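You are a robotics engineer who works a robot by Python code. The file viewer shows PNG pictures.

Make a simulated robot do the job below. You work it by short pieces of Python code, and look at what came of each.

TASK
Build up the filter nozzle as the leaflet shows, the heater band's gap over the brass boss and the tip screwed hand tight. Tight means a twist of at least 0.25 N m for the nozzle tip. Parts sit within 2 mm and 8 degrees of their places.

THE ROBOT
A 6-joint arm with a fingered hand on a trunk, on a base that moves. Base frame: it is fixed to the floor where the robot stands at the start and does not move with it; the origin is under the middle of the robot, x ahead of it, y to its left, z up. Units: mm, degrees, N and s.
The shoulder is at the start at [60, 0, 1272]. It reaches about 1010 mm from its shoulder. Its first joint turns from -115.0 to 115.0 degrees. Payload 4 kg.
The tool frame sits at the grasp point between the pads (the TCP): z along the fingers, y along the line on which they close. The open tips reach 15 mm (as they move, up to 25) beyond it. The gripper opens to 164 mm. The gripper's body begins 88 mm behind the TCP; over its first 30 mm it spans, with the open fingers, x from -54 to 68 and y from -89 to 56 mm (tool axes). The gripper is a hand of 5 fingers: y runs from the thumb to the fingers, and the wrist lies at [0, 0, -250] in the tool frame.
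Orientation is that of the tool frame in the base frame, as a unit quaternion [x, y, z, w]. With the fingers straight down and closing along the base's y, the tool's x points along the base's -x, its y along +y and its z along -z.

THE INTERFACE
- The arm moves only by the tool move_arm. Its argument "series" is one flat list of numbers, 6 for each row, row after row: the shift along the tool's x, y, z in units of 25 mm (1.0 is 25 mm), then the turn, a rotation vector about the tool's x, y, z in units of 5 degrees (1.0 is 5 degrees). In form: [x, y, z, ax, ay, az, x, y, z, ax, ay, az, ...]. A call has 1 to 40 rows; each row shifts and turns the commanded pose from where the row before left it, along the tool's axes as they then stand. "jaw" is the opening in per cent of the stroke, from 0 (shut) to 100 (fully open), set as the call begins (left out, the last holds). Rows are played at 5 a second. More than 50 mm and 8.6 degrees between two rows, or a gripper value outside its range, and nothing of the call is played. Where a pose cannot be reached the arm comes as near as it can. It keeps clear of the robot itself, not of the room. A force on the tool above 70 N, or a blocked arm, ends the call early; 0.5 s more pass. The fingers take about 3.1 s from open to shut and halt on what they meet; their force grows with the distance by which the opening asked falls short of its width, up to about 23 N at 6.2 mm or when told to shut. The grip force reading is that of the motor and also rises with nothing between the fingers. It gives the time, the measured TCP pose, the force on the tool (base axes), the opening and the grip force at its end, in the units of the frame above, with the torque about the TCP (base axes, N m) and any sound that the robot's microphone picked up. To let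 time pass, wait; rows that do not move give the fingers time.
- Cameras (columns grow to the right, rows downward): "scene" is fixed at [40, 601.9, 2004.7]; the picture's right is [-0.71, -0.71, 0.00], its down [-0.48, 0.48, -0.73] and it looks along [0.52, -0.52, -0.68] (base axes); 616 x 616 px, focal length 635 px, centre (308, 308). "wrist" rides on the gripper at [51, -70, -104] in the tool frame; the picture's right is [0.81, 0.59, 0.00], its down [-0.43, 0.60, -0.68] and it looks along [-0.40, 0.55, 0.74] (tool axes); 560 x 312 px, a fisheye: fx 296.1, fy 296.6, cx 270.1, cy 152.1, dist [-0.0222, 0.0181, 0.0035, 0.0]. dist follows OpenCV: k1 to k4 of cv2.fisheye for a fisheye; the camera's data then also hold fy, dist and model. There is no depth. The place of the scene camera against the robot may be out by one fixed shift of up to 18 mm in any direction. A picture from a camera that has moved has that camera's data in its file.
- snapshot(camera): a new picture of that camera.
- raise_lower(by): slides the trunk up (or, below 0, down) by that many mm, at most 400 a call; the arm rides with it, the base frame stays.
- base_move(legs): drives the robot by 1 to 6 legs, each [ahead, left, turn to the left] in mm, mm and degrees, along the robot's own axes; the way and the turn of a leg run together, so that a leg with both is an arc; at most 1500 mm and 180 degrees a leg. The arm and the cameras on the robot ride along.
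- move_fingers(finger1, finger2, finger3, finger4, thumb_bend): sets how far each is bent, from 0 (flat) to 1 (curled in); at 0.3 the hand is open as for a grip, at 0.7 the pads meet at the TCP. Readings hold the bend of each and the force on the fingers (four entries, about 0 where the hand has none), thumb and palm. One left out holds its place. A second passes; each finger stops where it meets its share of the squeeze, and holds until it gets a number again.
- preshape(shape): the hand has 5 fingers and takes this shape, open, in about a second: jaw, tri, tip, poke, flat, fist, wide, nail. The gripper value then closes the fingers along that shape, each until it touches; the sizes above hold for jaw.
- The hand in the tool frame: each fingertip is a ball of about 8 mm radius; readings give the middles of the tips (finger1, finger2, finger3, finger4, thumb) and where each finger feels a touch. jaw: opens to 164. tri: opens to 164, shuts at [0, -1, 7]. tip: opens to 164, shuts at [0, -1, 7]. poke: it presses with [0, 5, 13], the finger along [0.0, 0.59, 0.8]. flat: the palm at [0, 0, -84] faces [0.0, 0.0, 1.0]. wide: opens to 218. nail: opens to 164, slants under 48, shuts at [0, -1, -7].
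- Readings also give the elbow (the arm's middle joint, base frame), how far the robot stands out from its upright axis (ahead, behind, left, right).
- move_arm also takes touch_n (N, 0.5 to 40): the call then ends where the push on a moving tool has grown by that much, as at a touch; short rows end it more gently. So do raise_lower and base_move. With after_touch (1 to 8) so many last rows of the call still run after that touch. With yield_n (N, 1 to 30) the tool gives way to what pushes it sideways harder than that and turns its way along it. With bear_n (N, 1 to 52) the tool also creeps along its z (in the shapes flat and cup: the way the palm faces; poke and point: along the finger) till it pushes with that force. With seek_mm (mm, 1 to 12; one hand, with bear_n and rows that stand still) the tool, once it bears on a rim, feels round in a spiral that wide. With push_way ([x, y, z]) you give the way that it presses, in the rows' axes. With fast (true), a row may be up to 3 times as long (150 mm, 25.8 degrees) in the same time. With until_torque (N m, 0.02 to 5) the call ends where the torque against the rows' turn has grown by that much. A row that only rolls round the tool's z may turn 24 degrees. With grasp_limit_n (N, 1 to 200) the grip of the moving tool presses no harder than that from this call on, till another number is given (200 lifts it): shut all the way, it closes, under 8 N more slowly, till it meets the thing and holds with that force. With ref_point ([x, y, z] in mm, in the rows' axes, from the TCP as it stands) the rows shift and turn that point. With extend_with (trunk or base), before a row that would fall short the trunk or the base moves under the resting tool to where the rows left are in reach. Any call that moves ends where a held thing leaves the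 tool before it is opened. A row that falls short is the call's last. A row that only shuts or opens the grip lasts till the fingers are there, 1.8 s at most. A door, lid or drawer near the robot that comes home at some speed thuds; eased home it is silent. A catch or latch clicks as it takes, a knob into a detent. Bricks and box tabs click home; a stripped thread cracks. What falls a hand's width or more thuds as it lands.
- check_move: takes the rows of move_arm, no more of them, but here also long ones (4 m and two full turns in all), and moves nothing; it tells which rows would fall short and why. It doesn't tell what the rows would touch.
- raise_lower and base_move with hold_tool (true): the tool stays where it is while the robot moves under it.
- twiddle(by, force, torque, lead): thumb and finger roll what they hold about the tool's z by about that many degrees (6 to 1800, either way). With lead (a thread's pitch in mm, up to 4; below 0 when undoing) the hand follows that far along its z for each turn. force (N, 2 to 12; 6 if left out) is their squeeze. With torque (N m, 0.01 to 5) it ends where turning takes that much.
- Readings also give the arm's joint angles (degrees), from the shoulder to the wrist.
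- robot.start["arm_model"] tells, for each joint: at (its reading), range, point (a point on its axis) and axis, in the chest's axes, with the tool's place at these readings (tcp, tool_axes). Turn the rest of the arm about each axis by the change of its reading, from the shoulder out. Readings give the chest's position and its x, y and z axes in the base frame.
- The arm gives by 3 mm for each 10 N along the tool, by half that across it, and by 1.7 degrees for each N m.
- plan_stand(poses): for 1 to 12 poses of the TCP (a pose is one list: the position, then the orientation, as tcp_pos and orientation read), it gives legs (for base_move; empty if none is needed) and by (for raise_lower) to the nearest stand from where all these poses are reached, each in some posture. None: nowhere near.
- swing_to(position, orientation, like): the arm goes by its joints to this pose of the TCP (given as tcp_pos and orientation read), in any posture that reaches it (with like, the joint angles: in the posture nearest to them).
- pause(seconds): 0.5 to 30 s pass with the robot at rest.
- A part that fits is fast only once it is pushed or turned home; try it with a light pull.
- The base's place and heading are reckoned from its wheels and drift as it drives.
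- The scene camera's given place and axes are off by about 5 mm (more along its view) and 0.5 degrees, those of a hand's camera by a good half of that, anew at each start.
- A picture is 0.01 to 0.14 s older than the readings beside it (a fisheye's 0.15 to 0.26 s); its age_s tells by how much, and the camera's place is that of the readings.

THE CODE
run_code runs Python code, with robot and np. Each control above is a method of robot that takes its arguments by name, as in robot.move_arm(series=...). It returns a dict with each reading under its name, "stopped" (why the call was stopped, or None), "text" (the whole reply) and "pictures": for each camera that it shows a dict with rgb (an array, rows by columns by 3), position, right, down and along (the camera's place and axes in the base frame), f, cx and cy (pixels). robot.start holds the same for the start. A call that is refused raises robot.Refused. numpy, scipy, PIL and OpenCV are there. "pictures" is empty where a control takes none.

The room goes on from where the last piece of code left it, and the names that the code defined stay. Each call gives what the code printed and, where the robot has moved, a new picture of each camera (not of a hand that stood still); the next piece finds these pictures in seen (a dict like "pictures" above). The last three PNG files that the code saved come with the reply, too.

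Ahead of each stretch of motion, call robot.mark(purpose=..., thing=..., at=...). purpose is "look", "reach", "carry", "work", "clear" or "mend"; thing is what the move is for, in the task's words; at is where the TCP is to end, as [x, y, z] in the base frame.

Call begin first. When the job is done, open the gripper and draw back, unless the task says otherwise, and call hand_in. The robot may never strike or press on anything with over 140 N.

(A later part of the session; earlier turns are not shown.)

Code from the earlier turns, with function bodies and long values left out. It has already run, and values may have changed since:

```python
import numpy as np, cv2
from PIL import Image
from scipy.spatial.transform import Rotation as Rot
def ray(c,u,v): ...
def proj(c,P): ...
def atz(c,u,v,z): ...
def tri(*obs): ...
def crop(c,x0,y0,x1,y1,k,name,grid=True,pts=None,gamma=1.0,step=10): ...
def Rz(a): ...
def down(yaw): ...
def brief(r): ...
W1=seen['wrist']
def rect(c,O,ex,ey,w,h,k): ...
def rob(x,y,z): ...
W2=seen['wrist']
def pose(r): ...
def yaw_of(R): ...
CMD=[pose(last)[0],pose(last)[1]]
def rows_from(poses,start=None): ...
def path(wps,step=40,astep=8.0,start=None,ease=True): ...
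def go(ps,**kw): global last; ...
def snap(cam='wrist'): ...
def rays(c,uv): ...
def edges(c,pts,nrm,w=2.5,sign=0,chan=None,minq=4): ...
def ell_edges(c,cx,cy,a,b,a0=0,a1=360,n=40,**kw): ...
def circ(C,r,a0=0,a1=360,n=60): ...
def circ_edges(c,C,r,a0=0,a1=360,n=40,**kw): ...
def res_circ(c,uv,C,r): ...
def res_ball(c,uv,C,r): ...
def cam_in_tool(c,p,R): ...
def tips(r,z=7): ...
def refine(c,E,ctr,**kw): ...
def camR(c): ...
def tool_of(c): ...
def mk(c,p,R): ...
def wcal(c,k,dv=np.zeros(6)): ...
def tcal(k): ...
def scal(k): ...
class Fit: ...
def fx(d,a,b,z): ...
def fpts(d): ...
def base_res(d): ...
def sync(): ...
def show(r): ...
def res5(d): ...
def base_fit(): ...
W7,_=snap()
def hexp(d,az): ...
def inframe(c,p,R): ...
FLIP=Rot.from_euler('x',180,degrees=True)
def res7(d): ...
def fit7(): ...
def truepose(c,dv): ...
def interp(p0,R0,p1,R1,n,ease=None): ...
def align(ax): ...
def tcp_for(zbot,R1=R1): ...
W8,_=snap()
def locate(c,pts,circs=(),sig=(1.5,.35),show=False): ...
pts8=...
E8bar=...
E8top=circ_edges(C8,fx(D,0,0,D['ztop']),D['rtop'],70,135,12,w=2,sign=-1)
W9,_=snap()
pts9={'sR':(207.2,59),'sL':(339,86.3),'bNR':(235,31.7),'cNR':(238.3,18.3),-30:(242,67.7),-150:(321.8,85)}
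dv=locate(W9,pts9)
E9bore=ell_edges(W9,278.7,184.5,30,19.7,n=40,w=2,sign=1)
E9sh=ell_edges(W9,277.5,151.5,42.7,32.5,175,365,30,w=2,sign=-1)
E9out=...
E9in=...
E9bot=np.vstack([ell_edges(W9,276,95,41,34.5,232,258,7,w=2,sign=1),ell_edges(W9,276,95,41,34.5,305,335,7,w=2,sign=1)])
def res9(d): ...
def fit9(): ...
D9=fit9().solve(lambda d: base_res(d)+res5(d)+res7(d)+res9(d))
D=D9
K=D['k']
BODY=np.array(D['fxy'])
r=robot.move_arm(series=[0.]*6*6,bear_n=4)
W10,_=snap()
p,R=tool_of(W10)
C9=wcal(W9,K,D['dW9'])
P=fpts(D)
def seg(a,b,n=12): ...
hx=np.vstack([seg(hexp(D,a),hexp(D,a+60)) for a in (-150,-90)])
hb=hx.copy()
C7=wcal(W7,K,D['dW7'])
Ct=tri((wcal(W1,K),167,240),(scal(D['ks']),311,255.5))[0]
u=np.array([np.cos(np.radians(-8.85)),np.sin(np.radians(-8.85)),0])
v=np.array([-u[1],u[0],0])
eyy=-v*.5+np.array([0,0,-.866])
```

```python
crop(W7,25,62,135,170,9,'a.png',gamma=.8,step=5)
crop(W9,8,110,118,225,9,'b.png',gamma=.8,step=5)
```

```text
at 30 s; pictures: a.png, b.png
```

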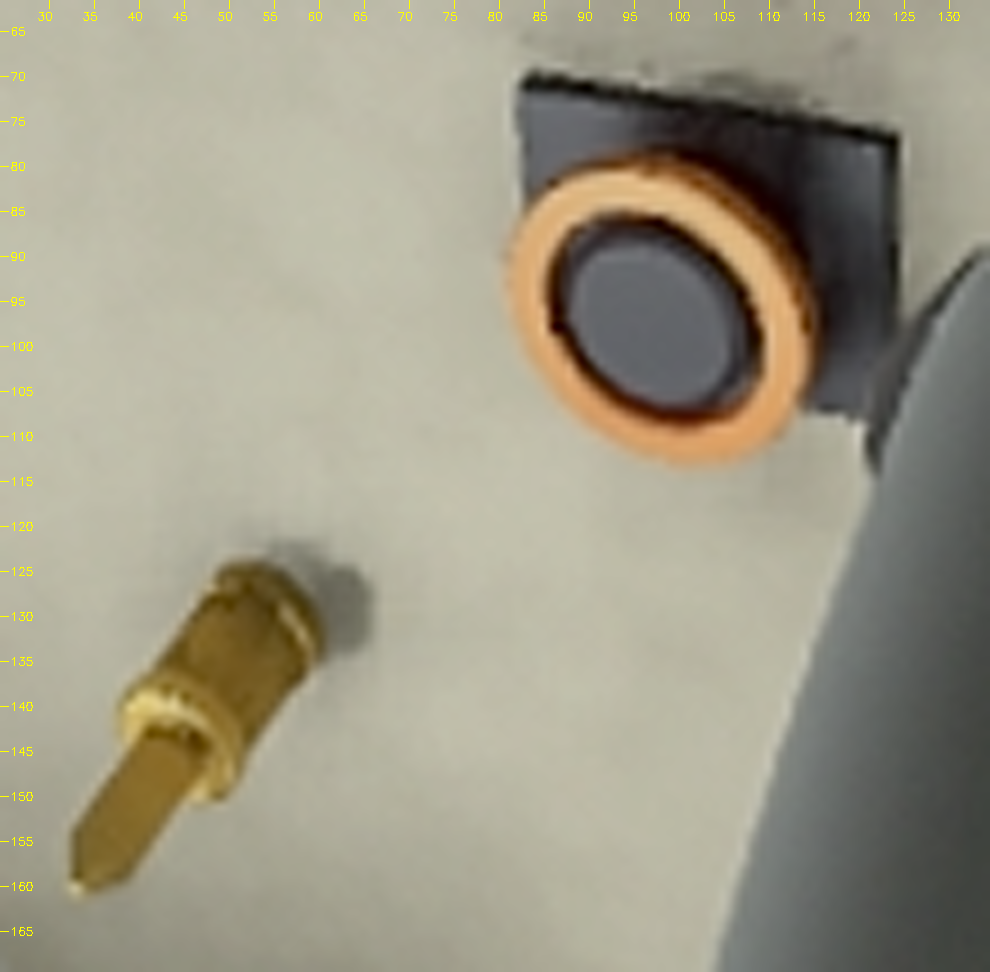

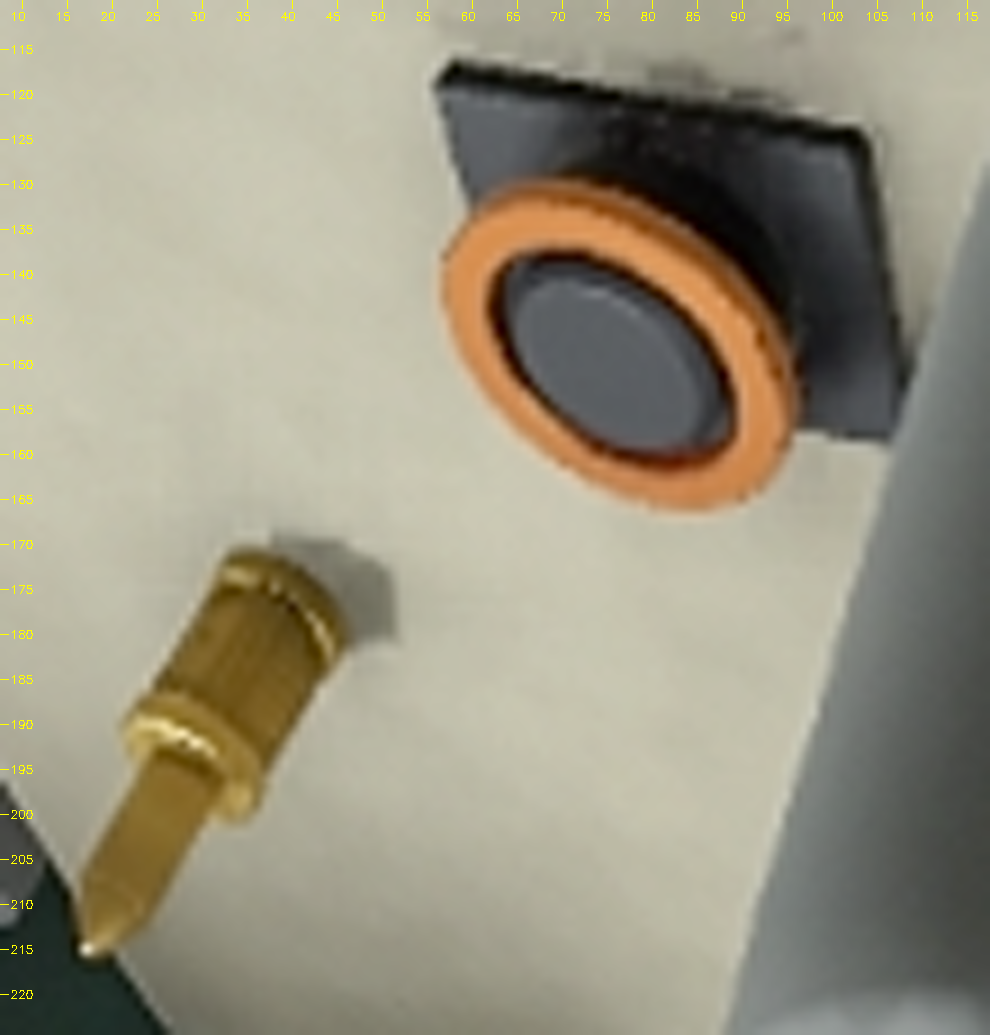

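```python
C2=wcal(W2,K,D['dW2']);CS=scal(D['ks'])
FT,e=tri((C2,184.3,146.8),(C7,32.7,160.6),(C9,17.2,215.5)); print('filter tip',FT,e,proj(CS,FT))
print('collar',tri((C2,187.8,134.3),(C7,44.3,144.3),(C9,28.8,194.8)))
RG,e=tri((C2,257,139.6),(C7,97.3,96.9),(C9,75.8,149.3)); print('ring',RG,e,proj(CS,RG))
print('stem d',np.linalg.norm(atz(C9,18.7,202,905)-atz(C9,27,206.5,905)),'collar d',np.linalg.norm(atz(C9,21,191,893)-atz(C9,36.5,199,893)))
print('ring OD',np.linalg.norm(atz(C2,244.8,139.3,RG[2])-atz(C2,269.5,139.3,RG[2])),'ID',np.linalg.norm(atz(C2,248.6,139.6,RG[2])-atz(C2,265.3,139.6,RG[2])))
```

```text
filter tip [1249.22220368  -87.01739317  919.81990817] [2.042460258054036, 2.9533115165161226, 1.869976521315383] [171.01154161 270.73730135]
collar (array([1249.64431359,  -86.24156927,  886.77289624]), [1.2210838358279534, 2.071833763998007, 1.3650943134063884])
ring [1143.68422966 -157.57252665  875.36458929] [1.204013015756615, 1.3647732438262665, 0.6998149227138967] [218.57152788 288.29248778]
stem d 12.409480649574292 collar d 23.325843214935563
ring OD 45.860963008532195 ID 31.02607790839193
at 30 s; pictures: none, as the robot has not moved
```

```python
sync(); p0=CMD[0].copy(); y0=yaw_of(CMD[1]); R0=CMD[1]
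robot.mark(purpose='clear',thing='heater band',at=[float(p0[0]),float(p0[1]),1000.])
r=go([(p0,R0),(p0,R0),(p0+[0,0,4],R0),(p0+[0,0,16],R0),(p0+[0,0,34],R0),(p0+[0,0,54],R0)],jaw=56); show(r)
W11,_=snap()
robot.mark(purpose='reach',thing='brass filter',at=[1249.5,-86.5,960])
ps=path([[1010,-220,1015,y0],[1180,-120,995,y0],[1249.5,-86.5,960,y0]])
r=go(ps,jaw=48); show(r)
W12,_=snap(); p,R=tool_of(W12); print(p.round(1),yaw_of(R),R.apply([0,0,1]).round(4))
crop(W11,190,0,360,170,6,'a.png',gamma=.8)
crop(W12,220,20,320,140,9,'b.png',gamma=.8,step=5)
```

```text
{'stopped': None, 'time_s': 32.0, 'tcp_pos': [965.8, -244.4, 1000.6], 'ft_force': [-1.0, -0.3, 0.4], 'ft_torque': [0.02, 0.0, 0.04], 'finger_gap': 102.9, 'gripper_force': 0.1, 'finger forces': [0.2, 0.0, 0.1, 0.0, 0.0, 0.0], 'fingertips': [[72.8, -24.4, 7.4], [30.9, 42.8, 6.1], [-44.7, 62.3, 6.6], [-49.9, -16.8, 6.2], [-0.2, -53.0, 5.6]], 'joint angles': [1.3, 16.0, 0.0, 139.1, -0.5, 24.8, -50.3]}
['bend: [0.36, 0.48, 0.36, 0.48, 0.47]', "joints allow a turn about the tool's z of: [220.0, -120.0]"]
{'stopped': None, 'time_s': 35.2, 'tcp_pos': [1249.4, -89.8, 959.9], 'ft_force': [-0.4, -0.7, -0.6], 'ft_torque': [-0.01, -0.03, -0.01], 'finger_gap': 79.9, 'gripper_force': 0.1, 'finger forces': [0.0, 0.0, 0.0, 0.0, 0.0, 0.0], 'fingertips': [[44.9, -15.0, 6.4], [26.6, 37.2, 6.3], [-28.1, 38.4, 5.6], [-44.8, -15.0, 5.9], [0.3, -47.0, 6.2]], 'joint angles': [25.9, 48.5, 0.0, 87.5, -0.2, 43.7, -75.3]}
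['bend: [0.51, 0.51, 0.51, 0.51, 0.5]', "joints allow a turn about the tool's z of: [240.0, -90.0]"]
[1249.4  -88.3  961.1] 40.32314203633498 [ 0.0051  0.0025 -1.    ]
at 35 s; pictures: scene, wrist, a.png, b.png
```

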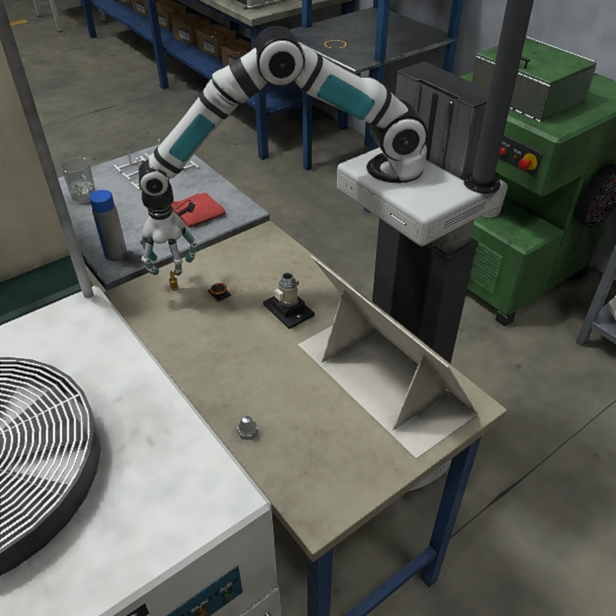

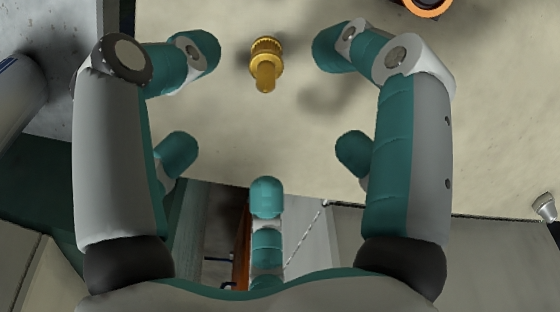

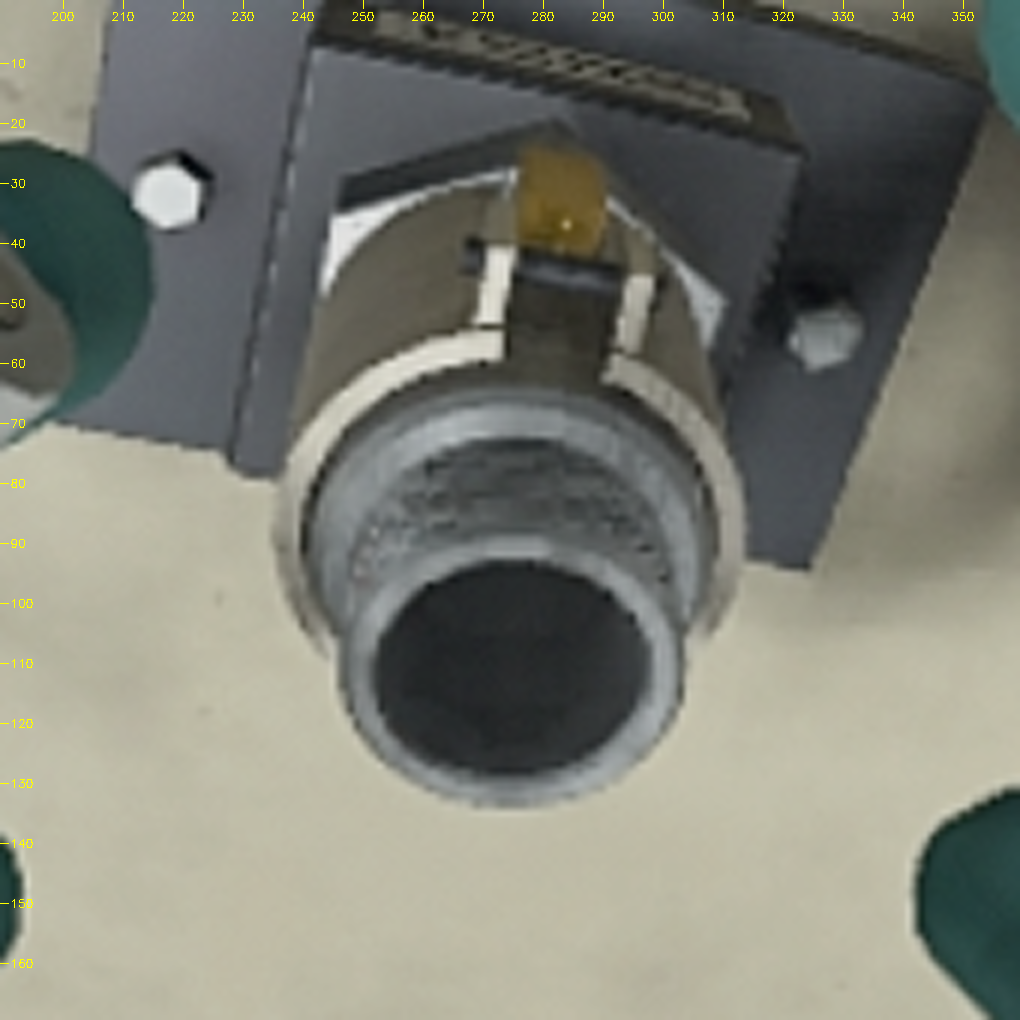

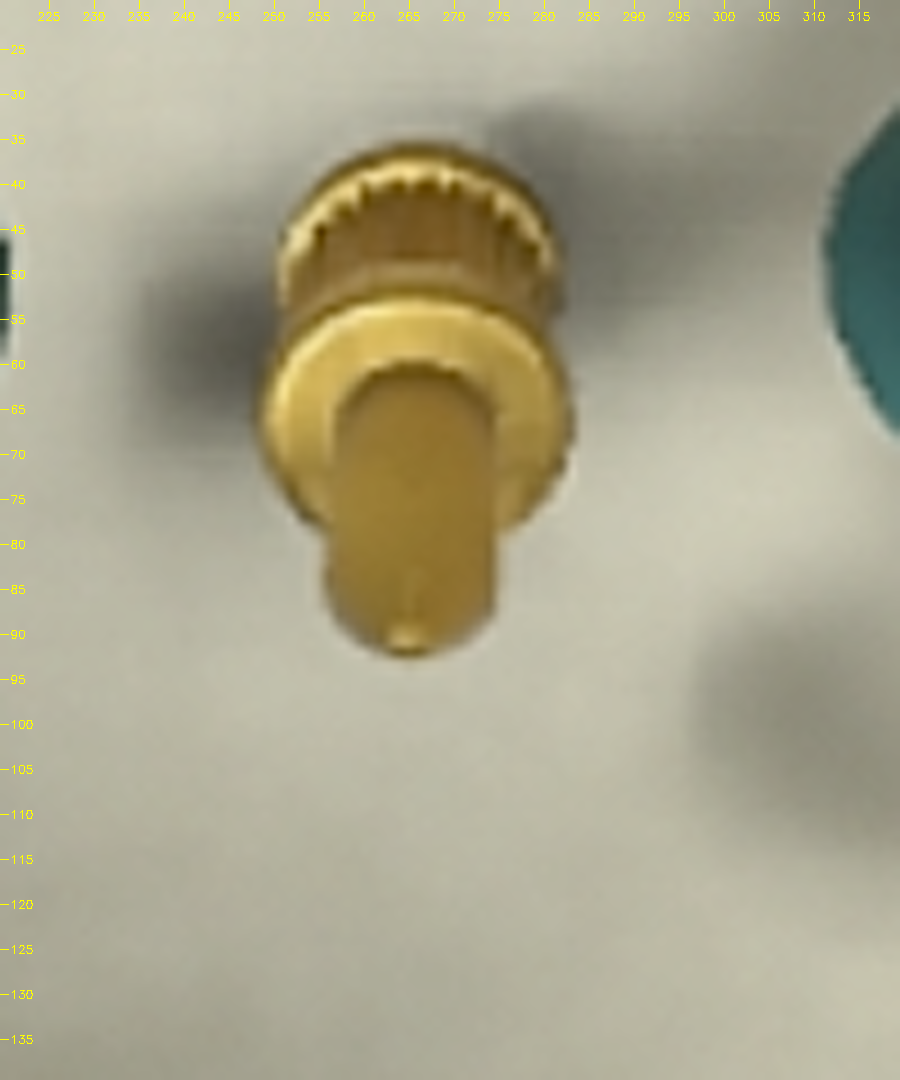

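```python
E12base=ell_edges(W12,266.2,50,15.9,14.7,185,355,20,w=1.5,sign=1)
E12col=np.vstack([ell_edges(W12,265.7,66.5,17.5,15.3,130,190,8,w=1.5,sign=1),ell_edges(W12,265.7,66.5,17.5,15.3,-10,50,8,w=1.5,sign=1)])
E12st=ell_edges(W12,265.6,67.5,9,7.8,190,350,12,w=1.5,sign=1)
f=Fit(); f.add('xy',[1249.5,-86.5]);f.add('ztip',920);f.add('zc',888);f.add('rc',11.3);f.add('rs',6);f.add('dv',np.zeros(6),[.8,.8,.8,.2,.2,.2]);f.add('T',D['T'],.7)
def fun(d):
    C=wcal(W12,K,d['dv']);tp=np.r_[d['xy'],d['ztip']];co=np.r_[d['xy'],d['zc']]
    return [res_circ(C,E12base,np.r_[d['xy'],d['T']],d['rc'])/.6,res_circ(C,E12col,co,d['rc'])/.6,res_circ(C,E12st,co,d['rs'])/.6,(proj(C,tp)-[264.8,90.5])/.5,
      (np.array([proj(C2,tp),proj(C7,tp),proj(C9,tp),proj(C2,co),proj(C7,co),proj(C9,co)])-[(184.3,146.8),(32.7,160.6),(17.2,215.5),(187.8,134.3),(44.3,144.3),(28.8,194.8)])/1.5]
F=f.solve(fun); p,R=truepose(W12,F['dv']); print(p,R.apply([0,0,1]))
C12=wcal(W12,K,F['dv']); print('cone start',[ (z,proj(C12,np.r_[F['xy'],z]).round(1)) for z in (908,911,914)], [(z,proj(C9,np.r_[F['xy'],z]).round(1)) for z in (908,911,914,920)])
crop(W12,220,20,320,140,9,'b.png',gamma=.8,step=5,pts=np.vstack([E12base,E12col,E12st,proj(C12,circ(np.r_[F['xy'],912],F['rs'],n=24))]))
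```

```text
xy [1250.3   -85.97] +- [0.73 0.85]
ztip 918.25 +- 0.83
zc 886.73 +- 0.99
rc 12.07 +- 0.18
rs 5.49 +- 0.21
dv [-0.21 -0.01  0.02  0.04 -0.01  0.  ] +- [0.71 0.69 0.76 0.2  0.17 0.2 ]
T 858.14 +- 0.66
rms [0.56, 0.46, 0.82, 0.08, 0.69]
[1249.20387245  -88.27688279  961.10777346] [ 0.00534263  0.00316348 -0.99998072]
cone start [(908, array([265.1,  81.9])), (911, array([265. ,  84.4])), (914, array([264.9,  86.9]))] [(908, array([ 19.9, 208.1])), (911, array([ 18.8, 210. ])), (914, array([ 17.7, 212. ])), (920, array([ 15.6, 216. ]))]
at 35 s; pictures: b.png
```

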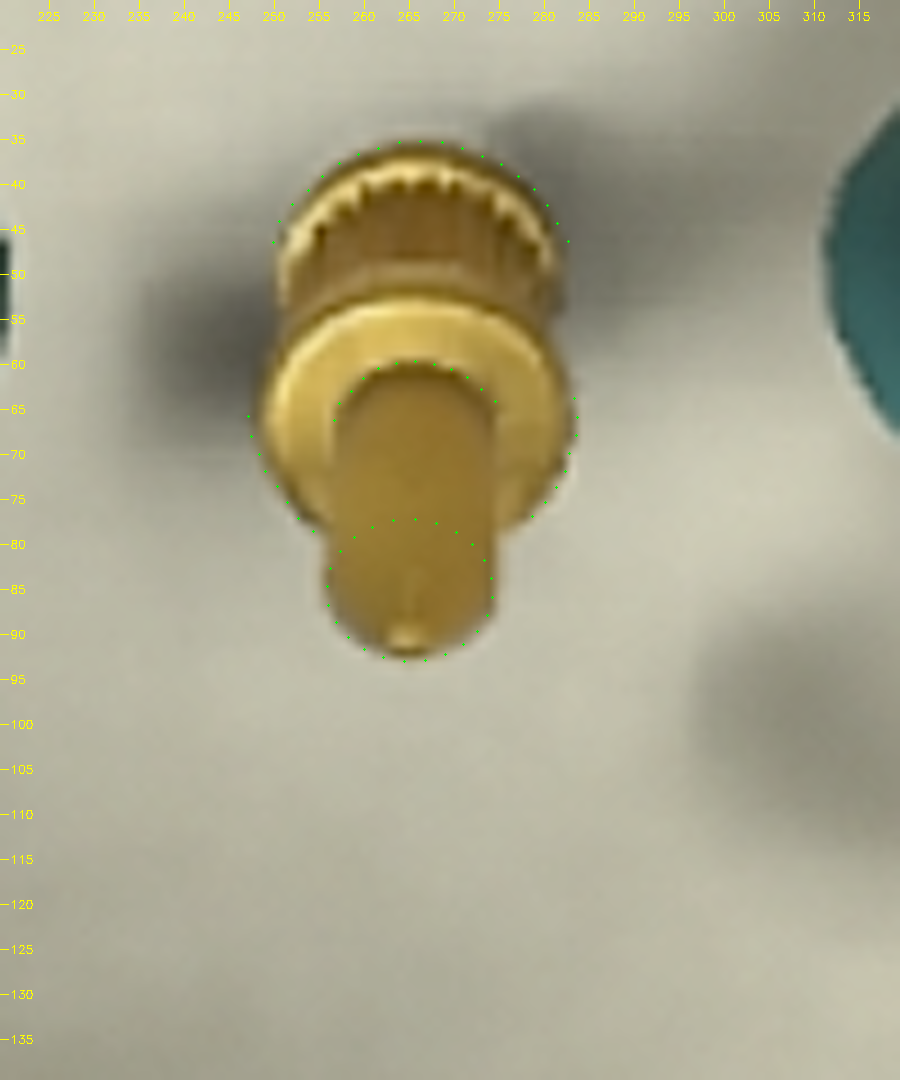

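```python
CMD[0]=p.copy(); CMD[1]=Rot.from_rotvec(-0.5*align(R.apply([0,0,1])).as_rotvec())*down(yaw_of(R))
FX=F['xy']; y0=yaw_of(R)
robot.mark(purpose='reach',thing='brass filter',at=[float(FX[0]),float(FX[1]),914.5])
r=go([(np.r_[FX,z],down(y0)) for z in (950,936,924,917,914)],jaw=20); show(r)
W13,_=snap(); p,R=tool_of(W13); print(p.round(1),yaw_of(R),R.apply([0,0,1]).round(4))
C13=wcal(W13,K)
crop(W13,200,50,340,190,8,'b.png',gamma=.8,step=5,pts=proj(C13,np.vstack([circ(np.r_[FX,F['T']],F['rc'],n=24),circ(np.r_[FX,F['zc']],F['rc'],n=24),np.r_[FX,F['ztip']]])))
```

```text
{'stopped': None, 'time_s': 36.7, 'tcp_pos': [1251.2, -87.1, 913.4], 'ft_force': [-0.1, -0.4, 0.4], 'ft_torque': [0.01, -0.01, -0.01], 'finger_gap': 36.2, 'gripper_force': 8.8, 'finger forces': [0.0, 0.0, 0.0, 0.0, 0.0, 0.0], 'fingertips': [[18.4, -5.9, 3.5], [11.4, 15.9, 4.9], [-12.0, 17.4, 4.3], [-18.9, -6.8, 3.4], [-0.4, -20.3, 4.0]], 'joint angles': [26.0, 54.4, 0.0, 85.0, -0.2, 40.4, -75.4]}
['bend: [0.65, 0.65, 0.65, 0.65, 0.62]', "joints allow a turn about the tool's z of: [240.0, -90.0]"]
[1252.6  -86.   912.9] 40.253399448709615 [ 0.0047  0.002  -1.    ]
at 37 s; pictures: scene, wrist, b.png
```

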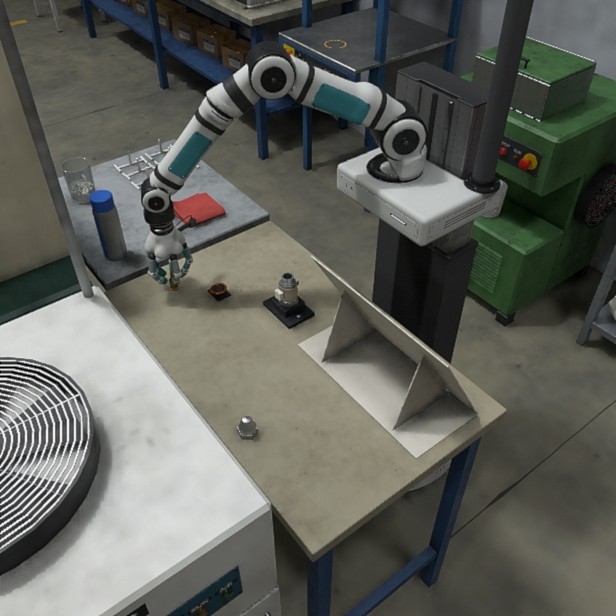

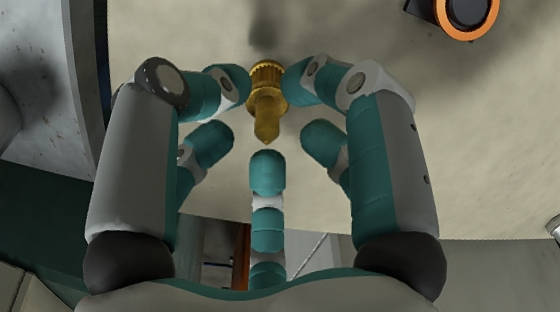

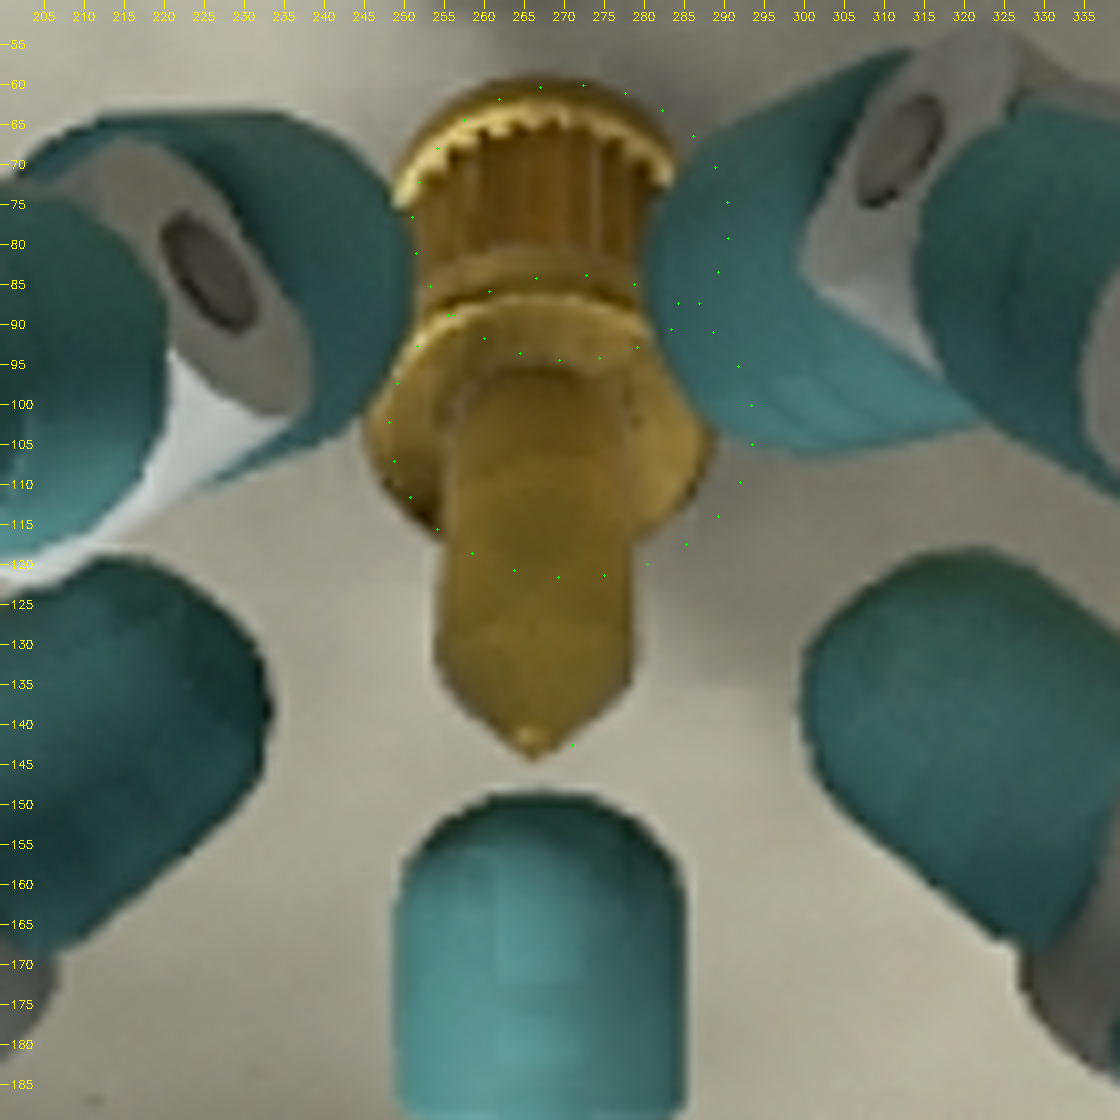

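```python
CT=tcal(K)
def tool_at(u,v,z):  # point on the pixel's ray at tool z
    return atz(CT,u,v,z)
o1=tool_at(266,142.3,914-918.3); o2=tool_at(266.8,103.5,914-886.7); o3=tool_at(267,76,914-858.1)
print(o1.round(2),o2.round(2),o3.round(2))
if np.hypot(*o1[:2])<1.5:
    r=robot.move_arm(series=[0.]*6,jaw=0,grasp_limit_n=12); last=r; show(r)
    W14,_=snap(); crop(W14,200,40,340,180,8,'b.png',gamma=.8,step=5)
```

```text
[-0.54  0.69 -4.3 ] [-0.34  0.82 27.3 ] [ 0.5  -0.33 55.9 ]
{'stopped': None, 'time_s': 38.0, 'tcp_pos': [1251.1, -87.4, 913.7], 'ft_force': [0.1, -0.5, -0.5], 'ft_torque': [0.02, -0.02, 0.02], 'finger_gap': 5.1, 'gripper_force': 9.7, 'finger forces': [2.2, 2.0, 1.9, 2.4, 2.0, 0.0], 'fingertips': [[11.9, -3.9, 8.5], [7.1, 10.3, 7.8], [-8.0, 10.2, 7.9], [-12.4, -5.3, 7.9], [-0.2, -13.4, 7.2]], 'joint angles': [26.0, 54.3, 0.0, 85.0, -0.2, 40.4, -75.4]}
['mean force: [-0.22, -0.15, 0.48]', 'bend: [0.67, 0.67, 0.67, 0.67, 0.68]', 'touch: [[6.2, -2.5, 8.1], [4.0, 5.2, 8.2], [-3.8, 5.0, 7.0], [-6.5, -1.1, 7.5], [0.5, -6.4, 8.8]]', "joints allow a turn about the tool's z of: [240.0, -90.0]"]
at 38 s; pictures: scene, wrist, b.png
```

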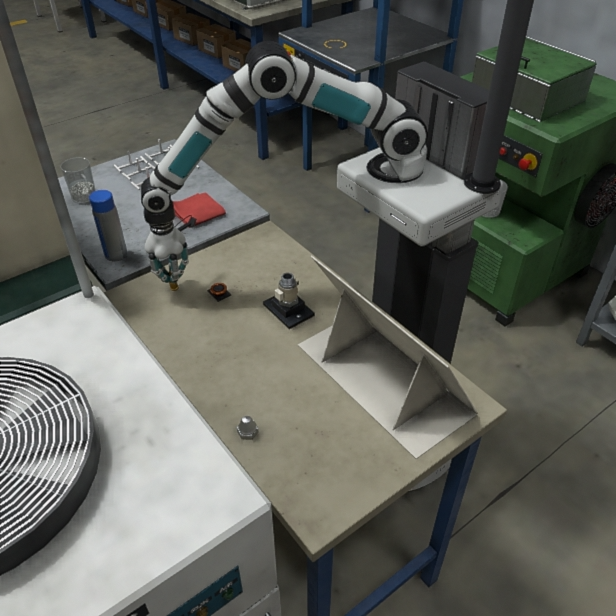

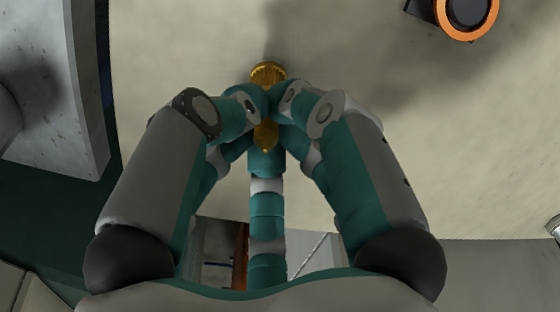

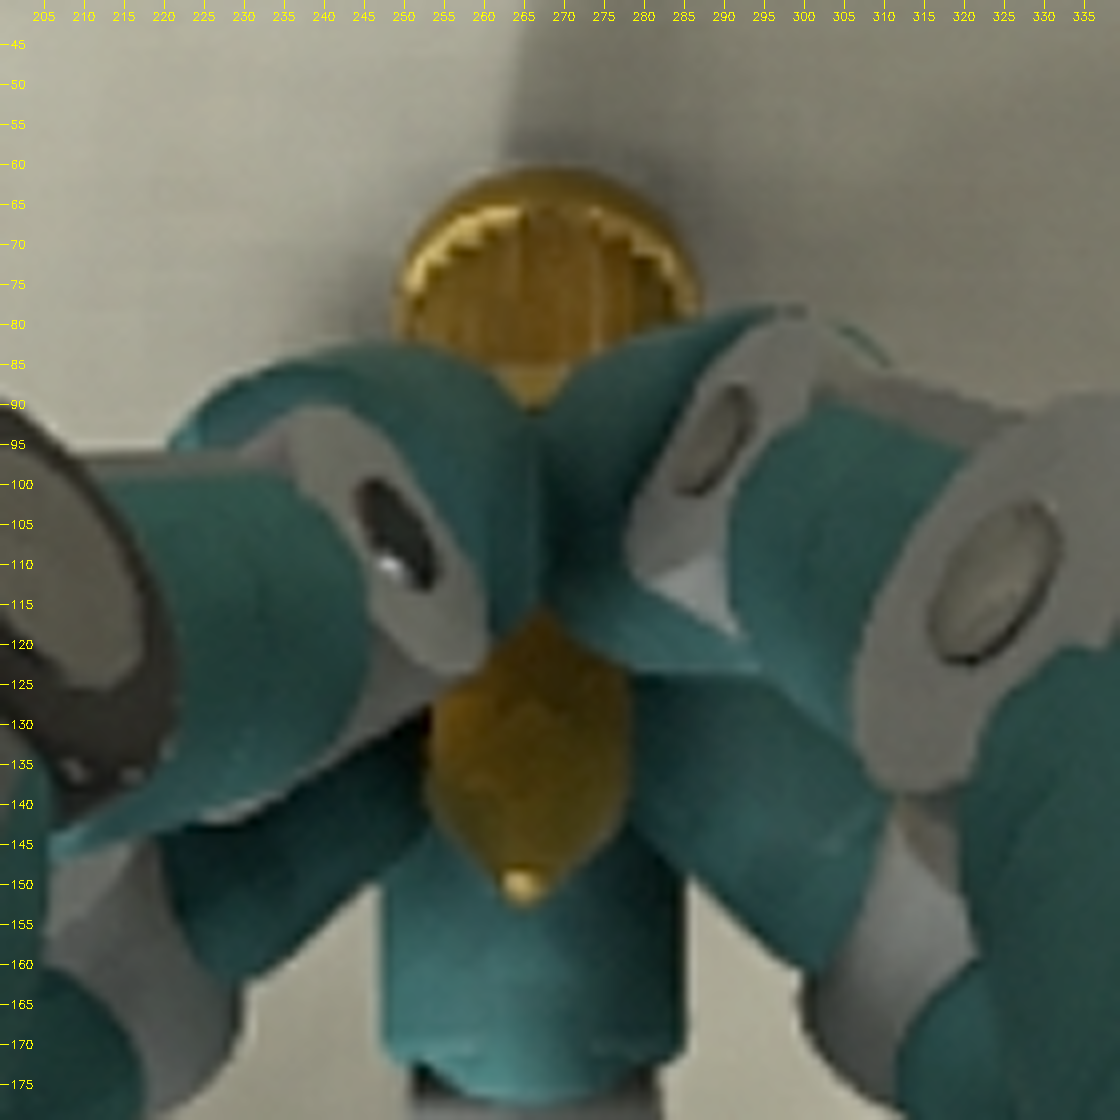

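```python
def fit_filter(W,tipuv,ell):
    E=ell_edges(W,*ell,182,358,24,w=2,sign=1)
    f=Fit(); f.add('tip',[0,0,-9]); f.add('t',[0,0],3); f.add('rc',F['rc'],.1)
    def fun(d):
        Rf=Rot.from_rotvec([*d['t'],0],degrees=True); cb=inframe(CT,d['tip'],Rf*FLIP); ax=Rf.apply([0,0,1])
        g=d['tip']+ax*(8-d['tip'][2])
        return [res_circ(cb,E,np.array([0,0,-(F['ztip']-F['T'])]),d['rc'])/.6,(proj(CT,d['tip'])-tipuv)/.5,(g[:2]-[-0.3,0.2])/.4]
    d=f.solve(fun); ax=Rot.from_rotvec([*d['t'],0],degrees=True).apply([0,0,1])
    return d['tip'],ax,d['tip']+ax*(F['ztip']-F['T']),E
tp,axf,bf,E=fit_filter(W14,(264.8,150.7),(268,77.5,19.3,17.2)); print(tp,axf,bf)
y0=yaw_of(CMD[1]); tgt=np.r_[BODY,D['ztop']+12]-down(y0).apply(bf)
robot.mark(purpose='carry',thing='brass filter',at=[float(x) for x in tgt])
r=go(path([[*FX,935,y0],[1200,-112,1010,y0],[1040,-197,1050,y0],[*tgt,y0]])); show(r)
W15,_=snap(); p,R=tool_of(W15); print(tgt,p.round(1),yaw_of(R),R.apply([0,0,1]).round(4))
crop(W15,180,0,350,170,7,'b.png',gamma=.8,step=5)
```

```text
tip [-1.16  0.71 -9.39] +- [0.32 0.38 0.55]
t [1.57 2.83] +- [0.34 0.3 ]
rc 12.01 +- 0.1
rms [0.49, 0.19, 0.06]
[-1.1621695   0.70919399 -9.38539723] [ 0.04930184 -0.0273235   0.99841011] [ 1.801575   -0.93333821 50.63330206]
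{'stopped': None, 'time_s': 40.7, 'tcp_pos': [958.1, -237.6, 1036.4], 'ft_force': [0.1, 0.0, -1.1], 'ft_torque': [-0.02, -0.02, 0.01], 'finger_gap': 4.7, 'gripper_force': 12.1, 'finger forces': [11.4, 12.0, 12.0, 11.1, 12.0, 0.0], 'fingertips': [[9.5, -2.3, 6.9], [6.0, 9.1, 7.4], [-6.9, 9.0, 6.6], [-11.3, -4.3, 6.5], [-0.5, -11.1, 6.6]], 'joint angles': [0.0, 10.6, 0.0, 138.0, -0.4, 31.3, -49.1]}
['bend: [0.69, 0.69, 0.68, 0.68, 0.69]', 'touch: [[4.9, -2.8, 6.9], [2.7, 4.3, 6.7], [-5.5, 5.1, 6.6], [-6.3, -1.3, 6.6], [-0.7, -5.4, 7.2]]', "joints allow a turn about the tool's z of: [220.0, -120.0]"]
[ 960.45182484 -237.18077284 1037.18666814] [ 959.1 -236.9 1036.7] 40.197219647856464 [ 4.1e-03  1.0e-04 -1.0e+00]
at 41 s; pictures: scene, wrist, b.png
```

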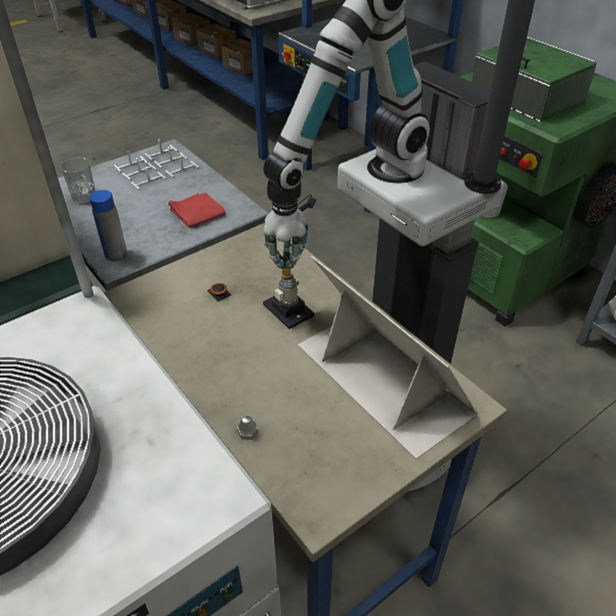

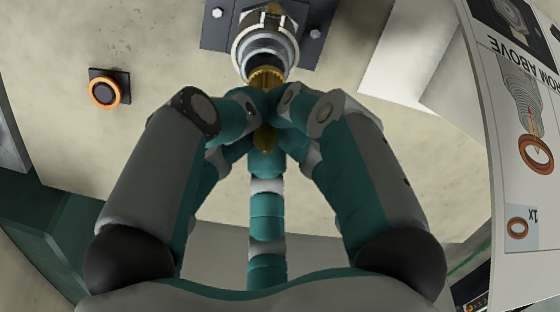

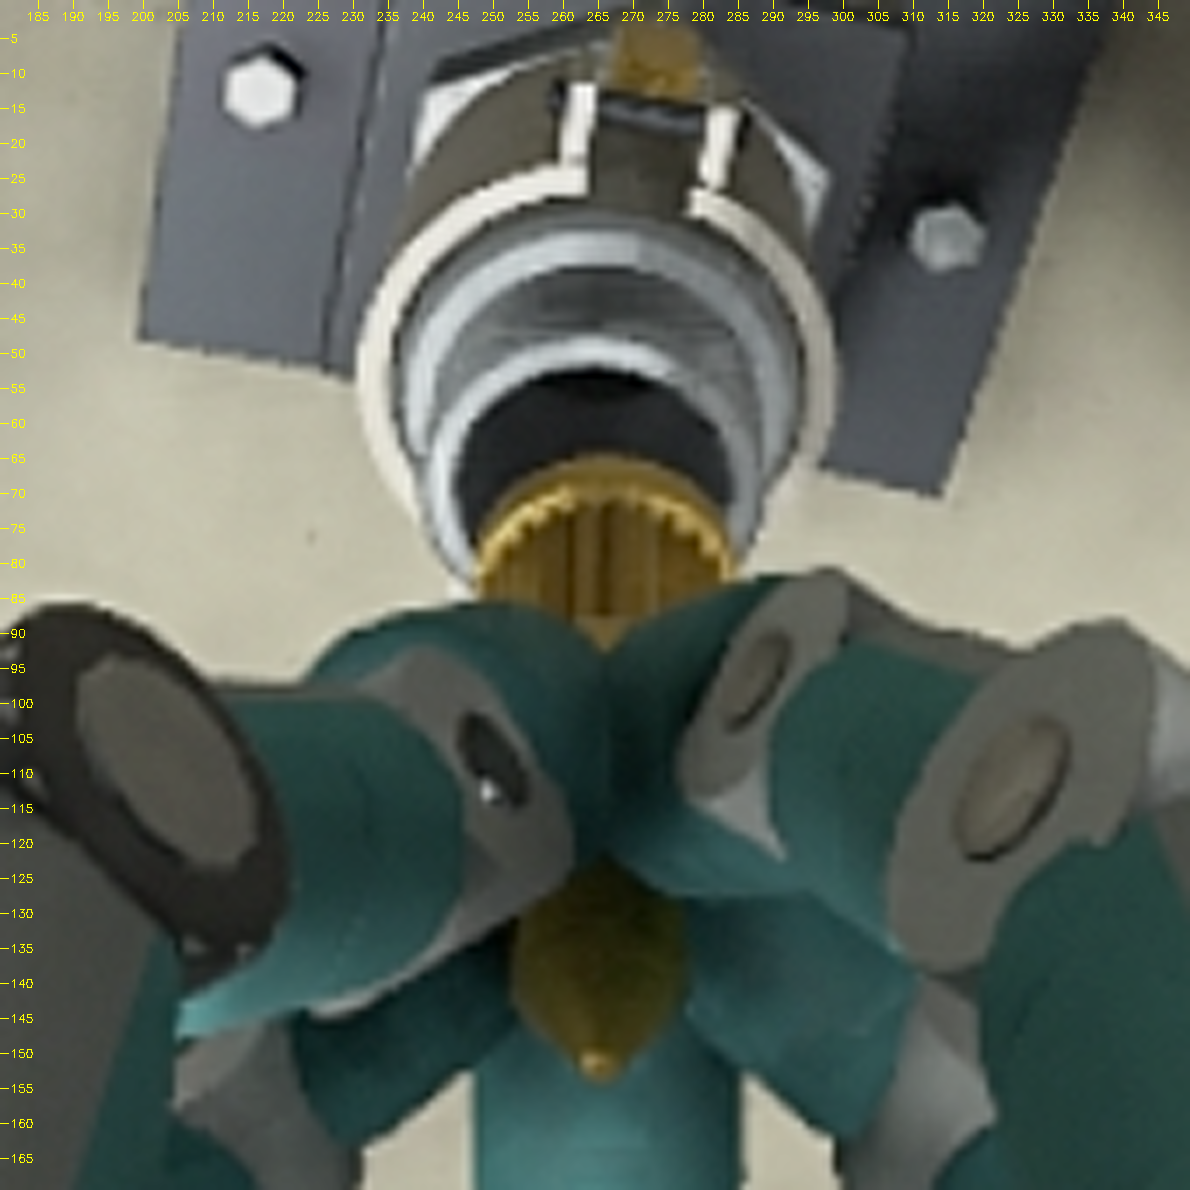

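```python
tp,axf,bf,E=fit_filter(W15,(264.8,151.8),(266.3,81.5,19,17.2)); print(tp,axf,bf)
pts={'sR':(216.8,12.8),'sL':(314.8,33.8),'pFR':(199,48),'pFL':(314.5,70.7),-30:(240.3,13),-150:(298.2,25.3)}
dv=locate(W15,pts,sig=(2,.35)); C=wcal(W15,K,dv)
Eb=ell_edges(W15,263.8,68.7,20,17,165,375,30,w=2,sign=1)
Es=circ_edges(C,fx(D,0,0,D['zs']),D['rbar'],-165,-10,24,w=2,sign=-1)
Et=circ_edges(C,fx(D,0,0,D['ztop']),D['rtop'],-140,-10,20,w=1.5,sign=-1)
dv=locate(W15,pts,[(Eb,D['ztop'],D['rb']),(Es,D['zs'],D['rbar']),(Et,D['ztop'],D['rtop'])],sig=(2,.35)); C=wcal(W15,K,dv)
p,R=truepose(W15,dv); b=p+R.apply(bf); print('tool',p,'bottom-body',b-np.r_[BODY,D['ztop']],'axis',R.apply(axf))
crop(W15,220,20,310,100,12,'b.png',gamma=.8,step=5,pts=np.vstack([E,Eb,Es,Et]))
```

```text
tip [ -0.21  -0.5  -11.85] +- [0.4  0.51 0.71]
t [-1.86 -0.58] +- [0.98 0.45]
rc 12.06 +- 0.1
rms [1.81, 0.08, 0.23]
[ -0.2143929   -0.50192457 -11.85039524] [-0.01006033  0.03248632  0.99942155] [-0.81916255  1.45096718 48.22910564]
dv [-1.45 -1.12 -1.37  0.15 -0.16  0.06] +- [0.69 0.7  0.86 0.27 0.25 0.18]
rms [0.45]
dv [-1.55 -0.87  0.88 -0.31 -0.22  0.07] +- [0.19 0.39 0.85 0.12 0.13 0.2 ]
rms [1.01, 0.86, 2.4, 0.52]
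tool [ 957.55485192 -237.7714041  1037.56614334] bottom-body [-2.05809309  2.66739394 14.7747011 ] axis [-0.00540279  0.02598617 -0.9996477 ]
at 41 s; pictures: b.png
```

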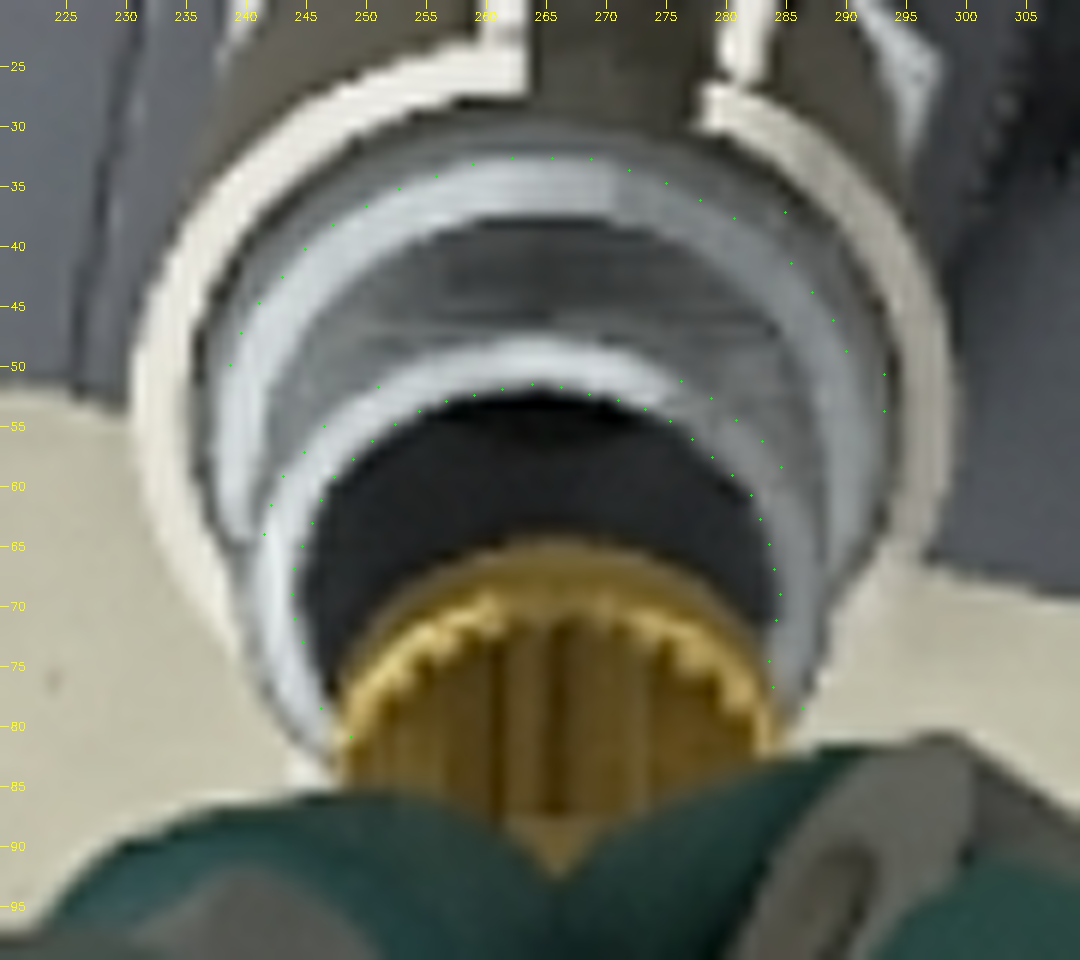

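```python
def fit_filter2(E,tipuv):
    f=Fit(); f.add('tip',[0,0,-9.5]); f.add('t',[0,0],3); f.add('rc',11.85,.15)
    def fun(d):
        Rf=Rot.from_rotvec([*d['t'],0],degrees=True); cb=inframe(CT,d['tip'],Rf*FLIP); ax=Rf.apply([0,0,1])
        g=d['tip']+ax*(7-d['tip'][2])
        return [res_circ(cb,E,np.array([0,0,-(F['ztip']-F['T'])]),d['rc'])/.6,(proj(CT,d['tip'])-tipuv)/.5,(g[:2]-[-0.5,0.3])/.4]
    d=f.solve(fun); ax=Rot.from_rotvec([*d['t'],0],degrees=True).apply([0,0,1])
    return d['tip'],ax,d['tip']+ax*(F['ztip']-F['T'])
E=ell_edges(W15,266.2,81.5,18.8,17.2,200,338,24,w=1.8,sign=-1,chan=[.6,.4,0])
tp,axf,bf=fit_filter2(E,(264.8,151.8)); print(tp,axf,bf)
dv=locate(W15,pts,[(Eb,D['ztop'],D['rb']),(Et,D['ztop'],D['rtop'])],sig=(1.5,.35)); C=wcal(W15,K,dv)
p,R=truepose(W15,dv); b=p+R.apply(bf); print('tool',p,'bottom-body',b-np.r_[BODY,D['ztop']],'axis',R.apply(axf),'cmd',CMD[0])
crop(W15,220,20,310,100,12,'b.png',gamma=.8,step=5,pts=np.vstack([E,Eb,Et]))
```

```text
tip [ -0.8    0.28 -10.76] +- [0.34 0.41 0.58]
t [0.22 0.45] +- [0.37 0.35]
rc 11.79 +- 0.16
rms [0.79, 0.11, 0.32]
[ -0.80000337   0.27739883 -10.76130455] [ 0.00793879 -0.00376413  0.9999614 ] [-0.32276851  0.05112118 49.35064937]
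dv [-1.62  0.24 -0.95 -0.36 -0.22  0.05] +- [0.16 0.34 0.71 0.12 0.1  0.18]
rms [0.76, 0.36, 0.33]
tool [ 957.48498175 -236.65809374 1035.73330888] bottom-body [-1.59249611  2.34359813 11.83194967] axis [ 0.00430445 -0.01416233 -0.99989044] cmd [ 960.45182484 -237.18077284 1037.18666814]
at 41 s; pictures: b.png
```

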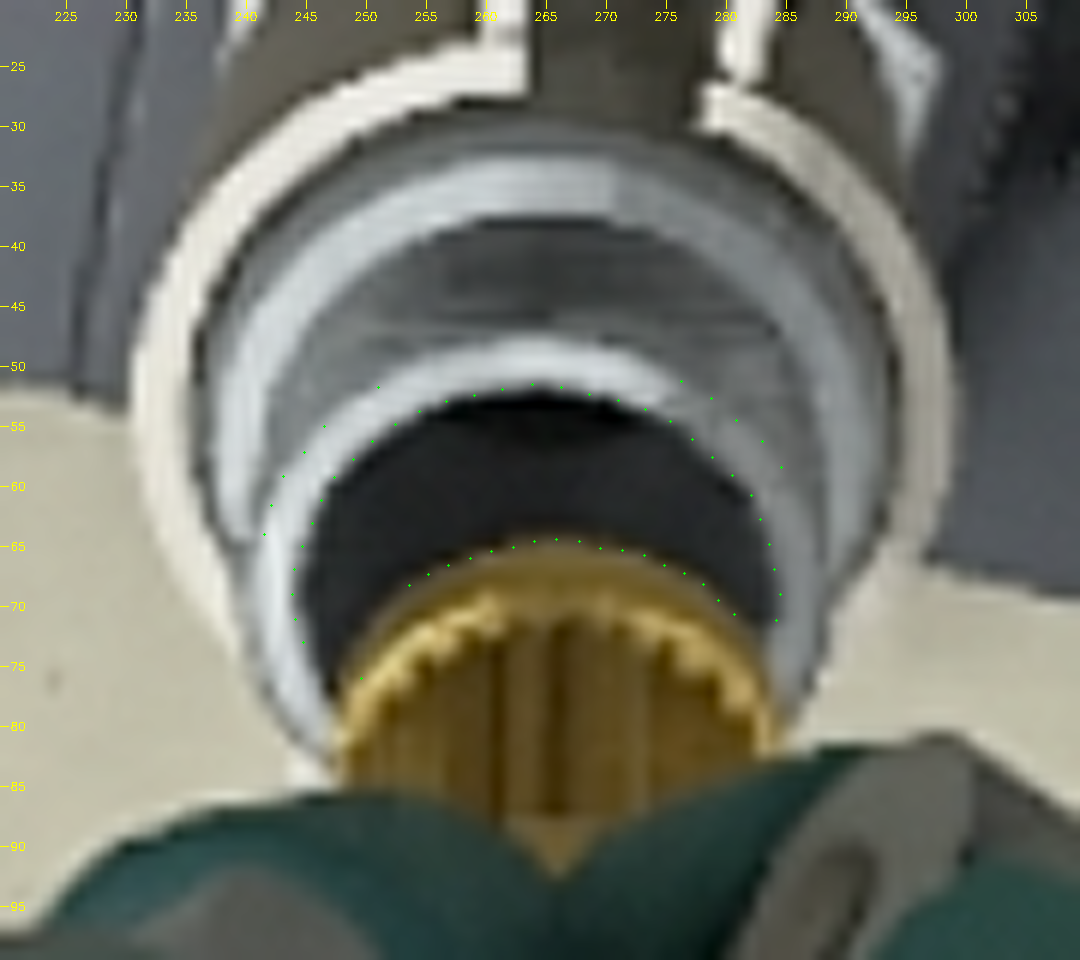

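```python
p0,R0=CMD[0].copy(),CMD[1]; cor=-(b[:2]-BODY)
robot.mark(purpose='carry',thing='brass filter',at=[960.,-239.,992.])
r=go([(p0+[*cor,-5],R0),(p0+[*cor,-9.5],R0)],touch_n=3); show(r)
W16,_=snap(); p,R=tool_of(W16); print(p.round(1),R.apply([0,0,1]).round(4))
crop(W16,195,0,335,110,9,'b.png',gamma=.8,step=5)
```

```text
{'stopped': "stopped in row 2: the force on the tool changed by as much as was asked; the commanded pose now lies on the row's line, as far along as the tool got", 'time_s': 41.9, 'tcp_pos': [959.0, -238.5, 1029.2], 'ft_force': [-0.8, -0.7, -0.2], 'ft_torque': [0.02, -0.04, -0.02], 'finger_gap': 4.8, 'gripper_force': 12.4, 'finger forces': [11.9, 12.2, 12.9, 11.4, 12.7, 0.1], 'fingertips': [[9.5, -2.3, 6.9], [6.0, 9.1, 7.4], [-7.4, 8.9, 6.1], [-11.3, -4.3, 6.5], [-0.5, -11.1, 6.6]], 'joint angles': [0.3, 11.5, 0.0, 138.2, -0.2, 30.3, -49.6]}
['bend: [0.69, 0.69, 0.68, 0.69, 0.69]', 'touch: [[4.9, -1.8, 5.8], [2.8, 5.3, 7.1], [-4.0, 4.7, 6.5], [-6.3, -0.8, 5.9], [-0.1, -6.2, 6.6]]', "joints allow a turn about the tool's z of: [220.0, -120.0]", "stopped in row 2: the force on the tool changed by as much as was asked; the commanded pose now lies on the row's line, as far along as the tool got"]
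[ 959.7 -237.5 1030.1] [ 3.3e-03  5.0e-04 -1.0e+00]
at 42 s; pictures: scene, wrist, b.png
```

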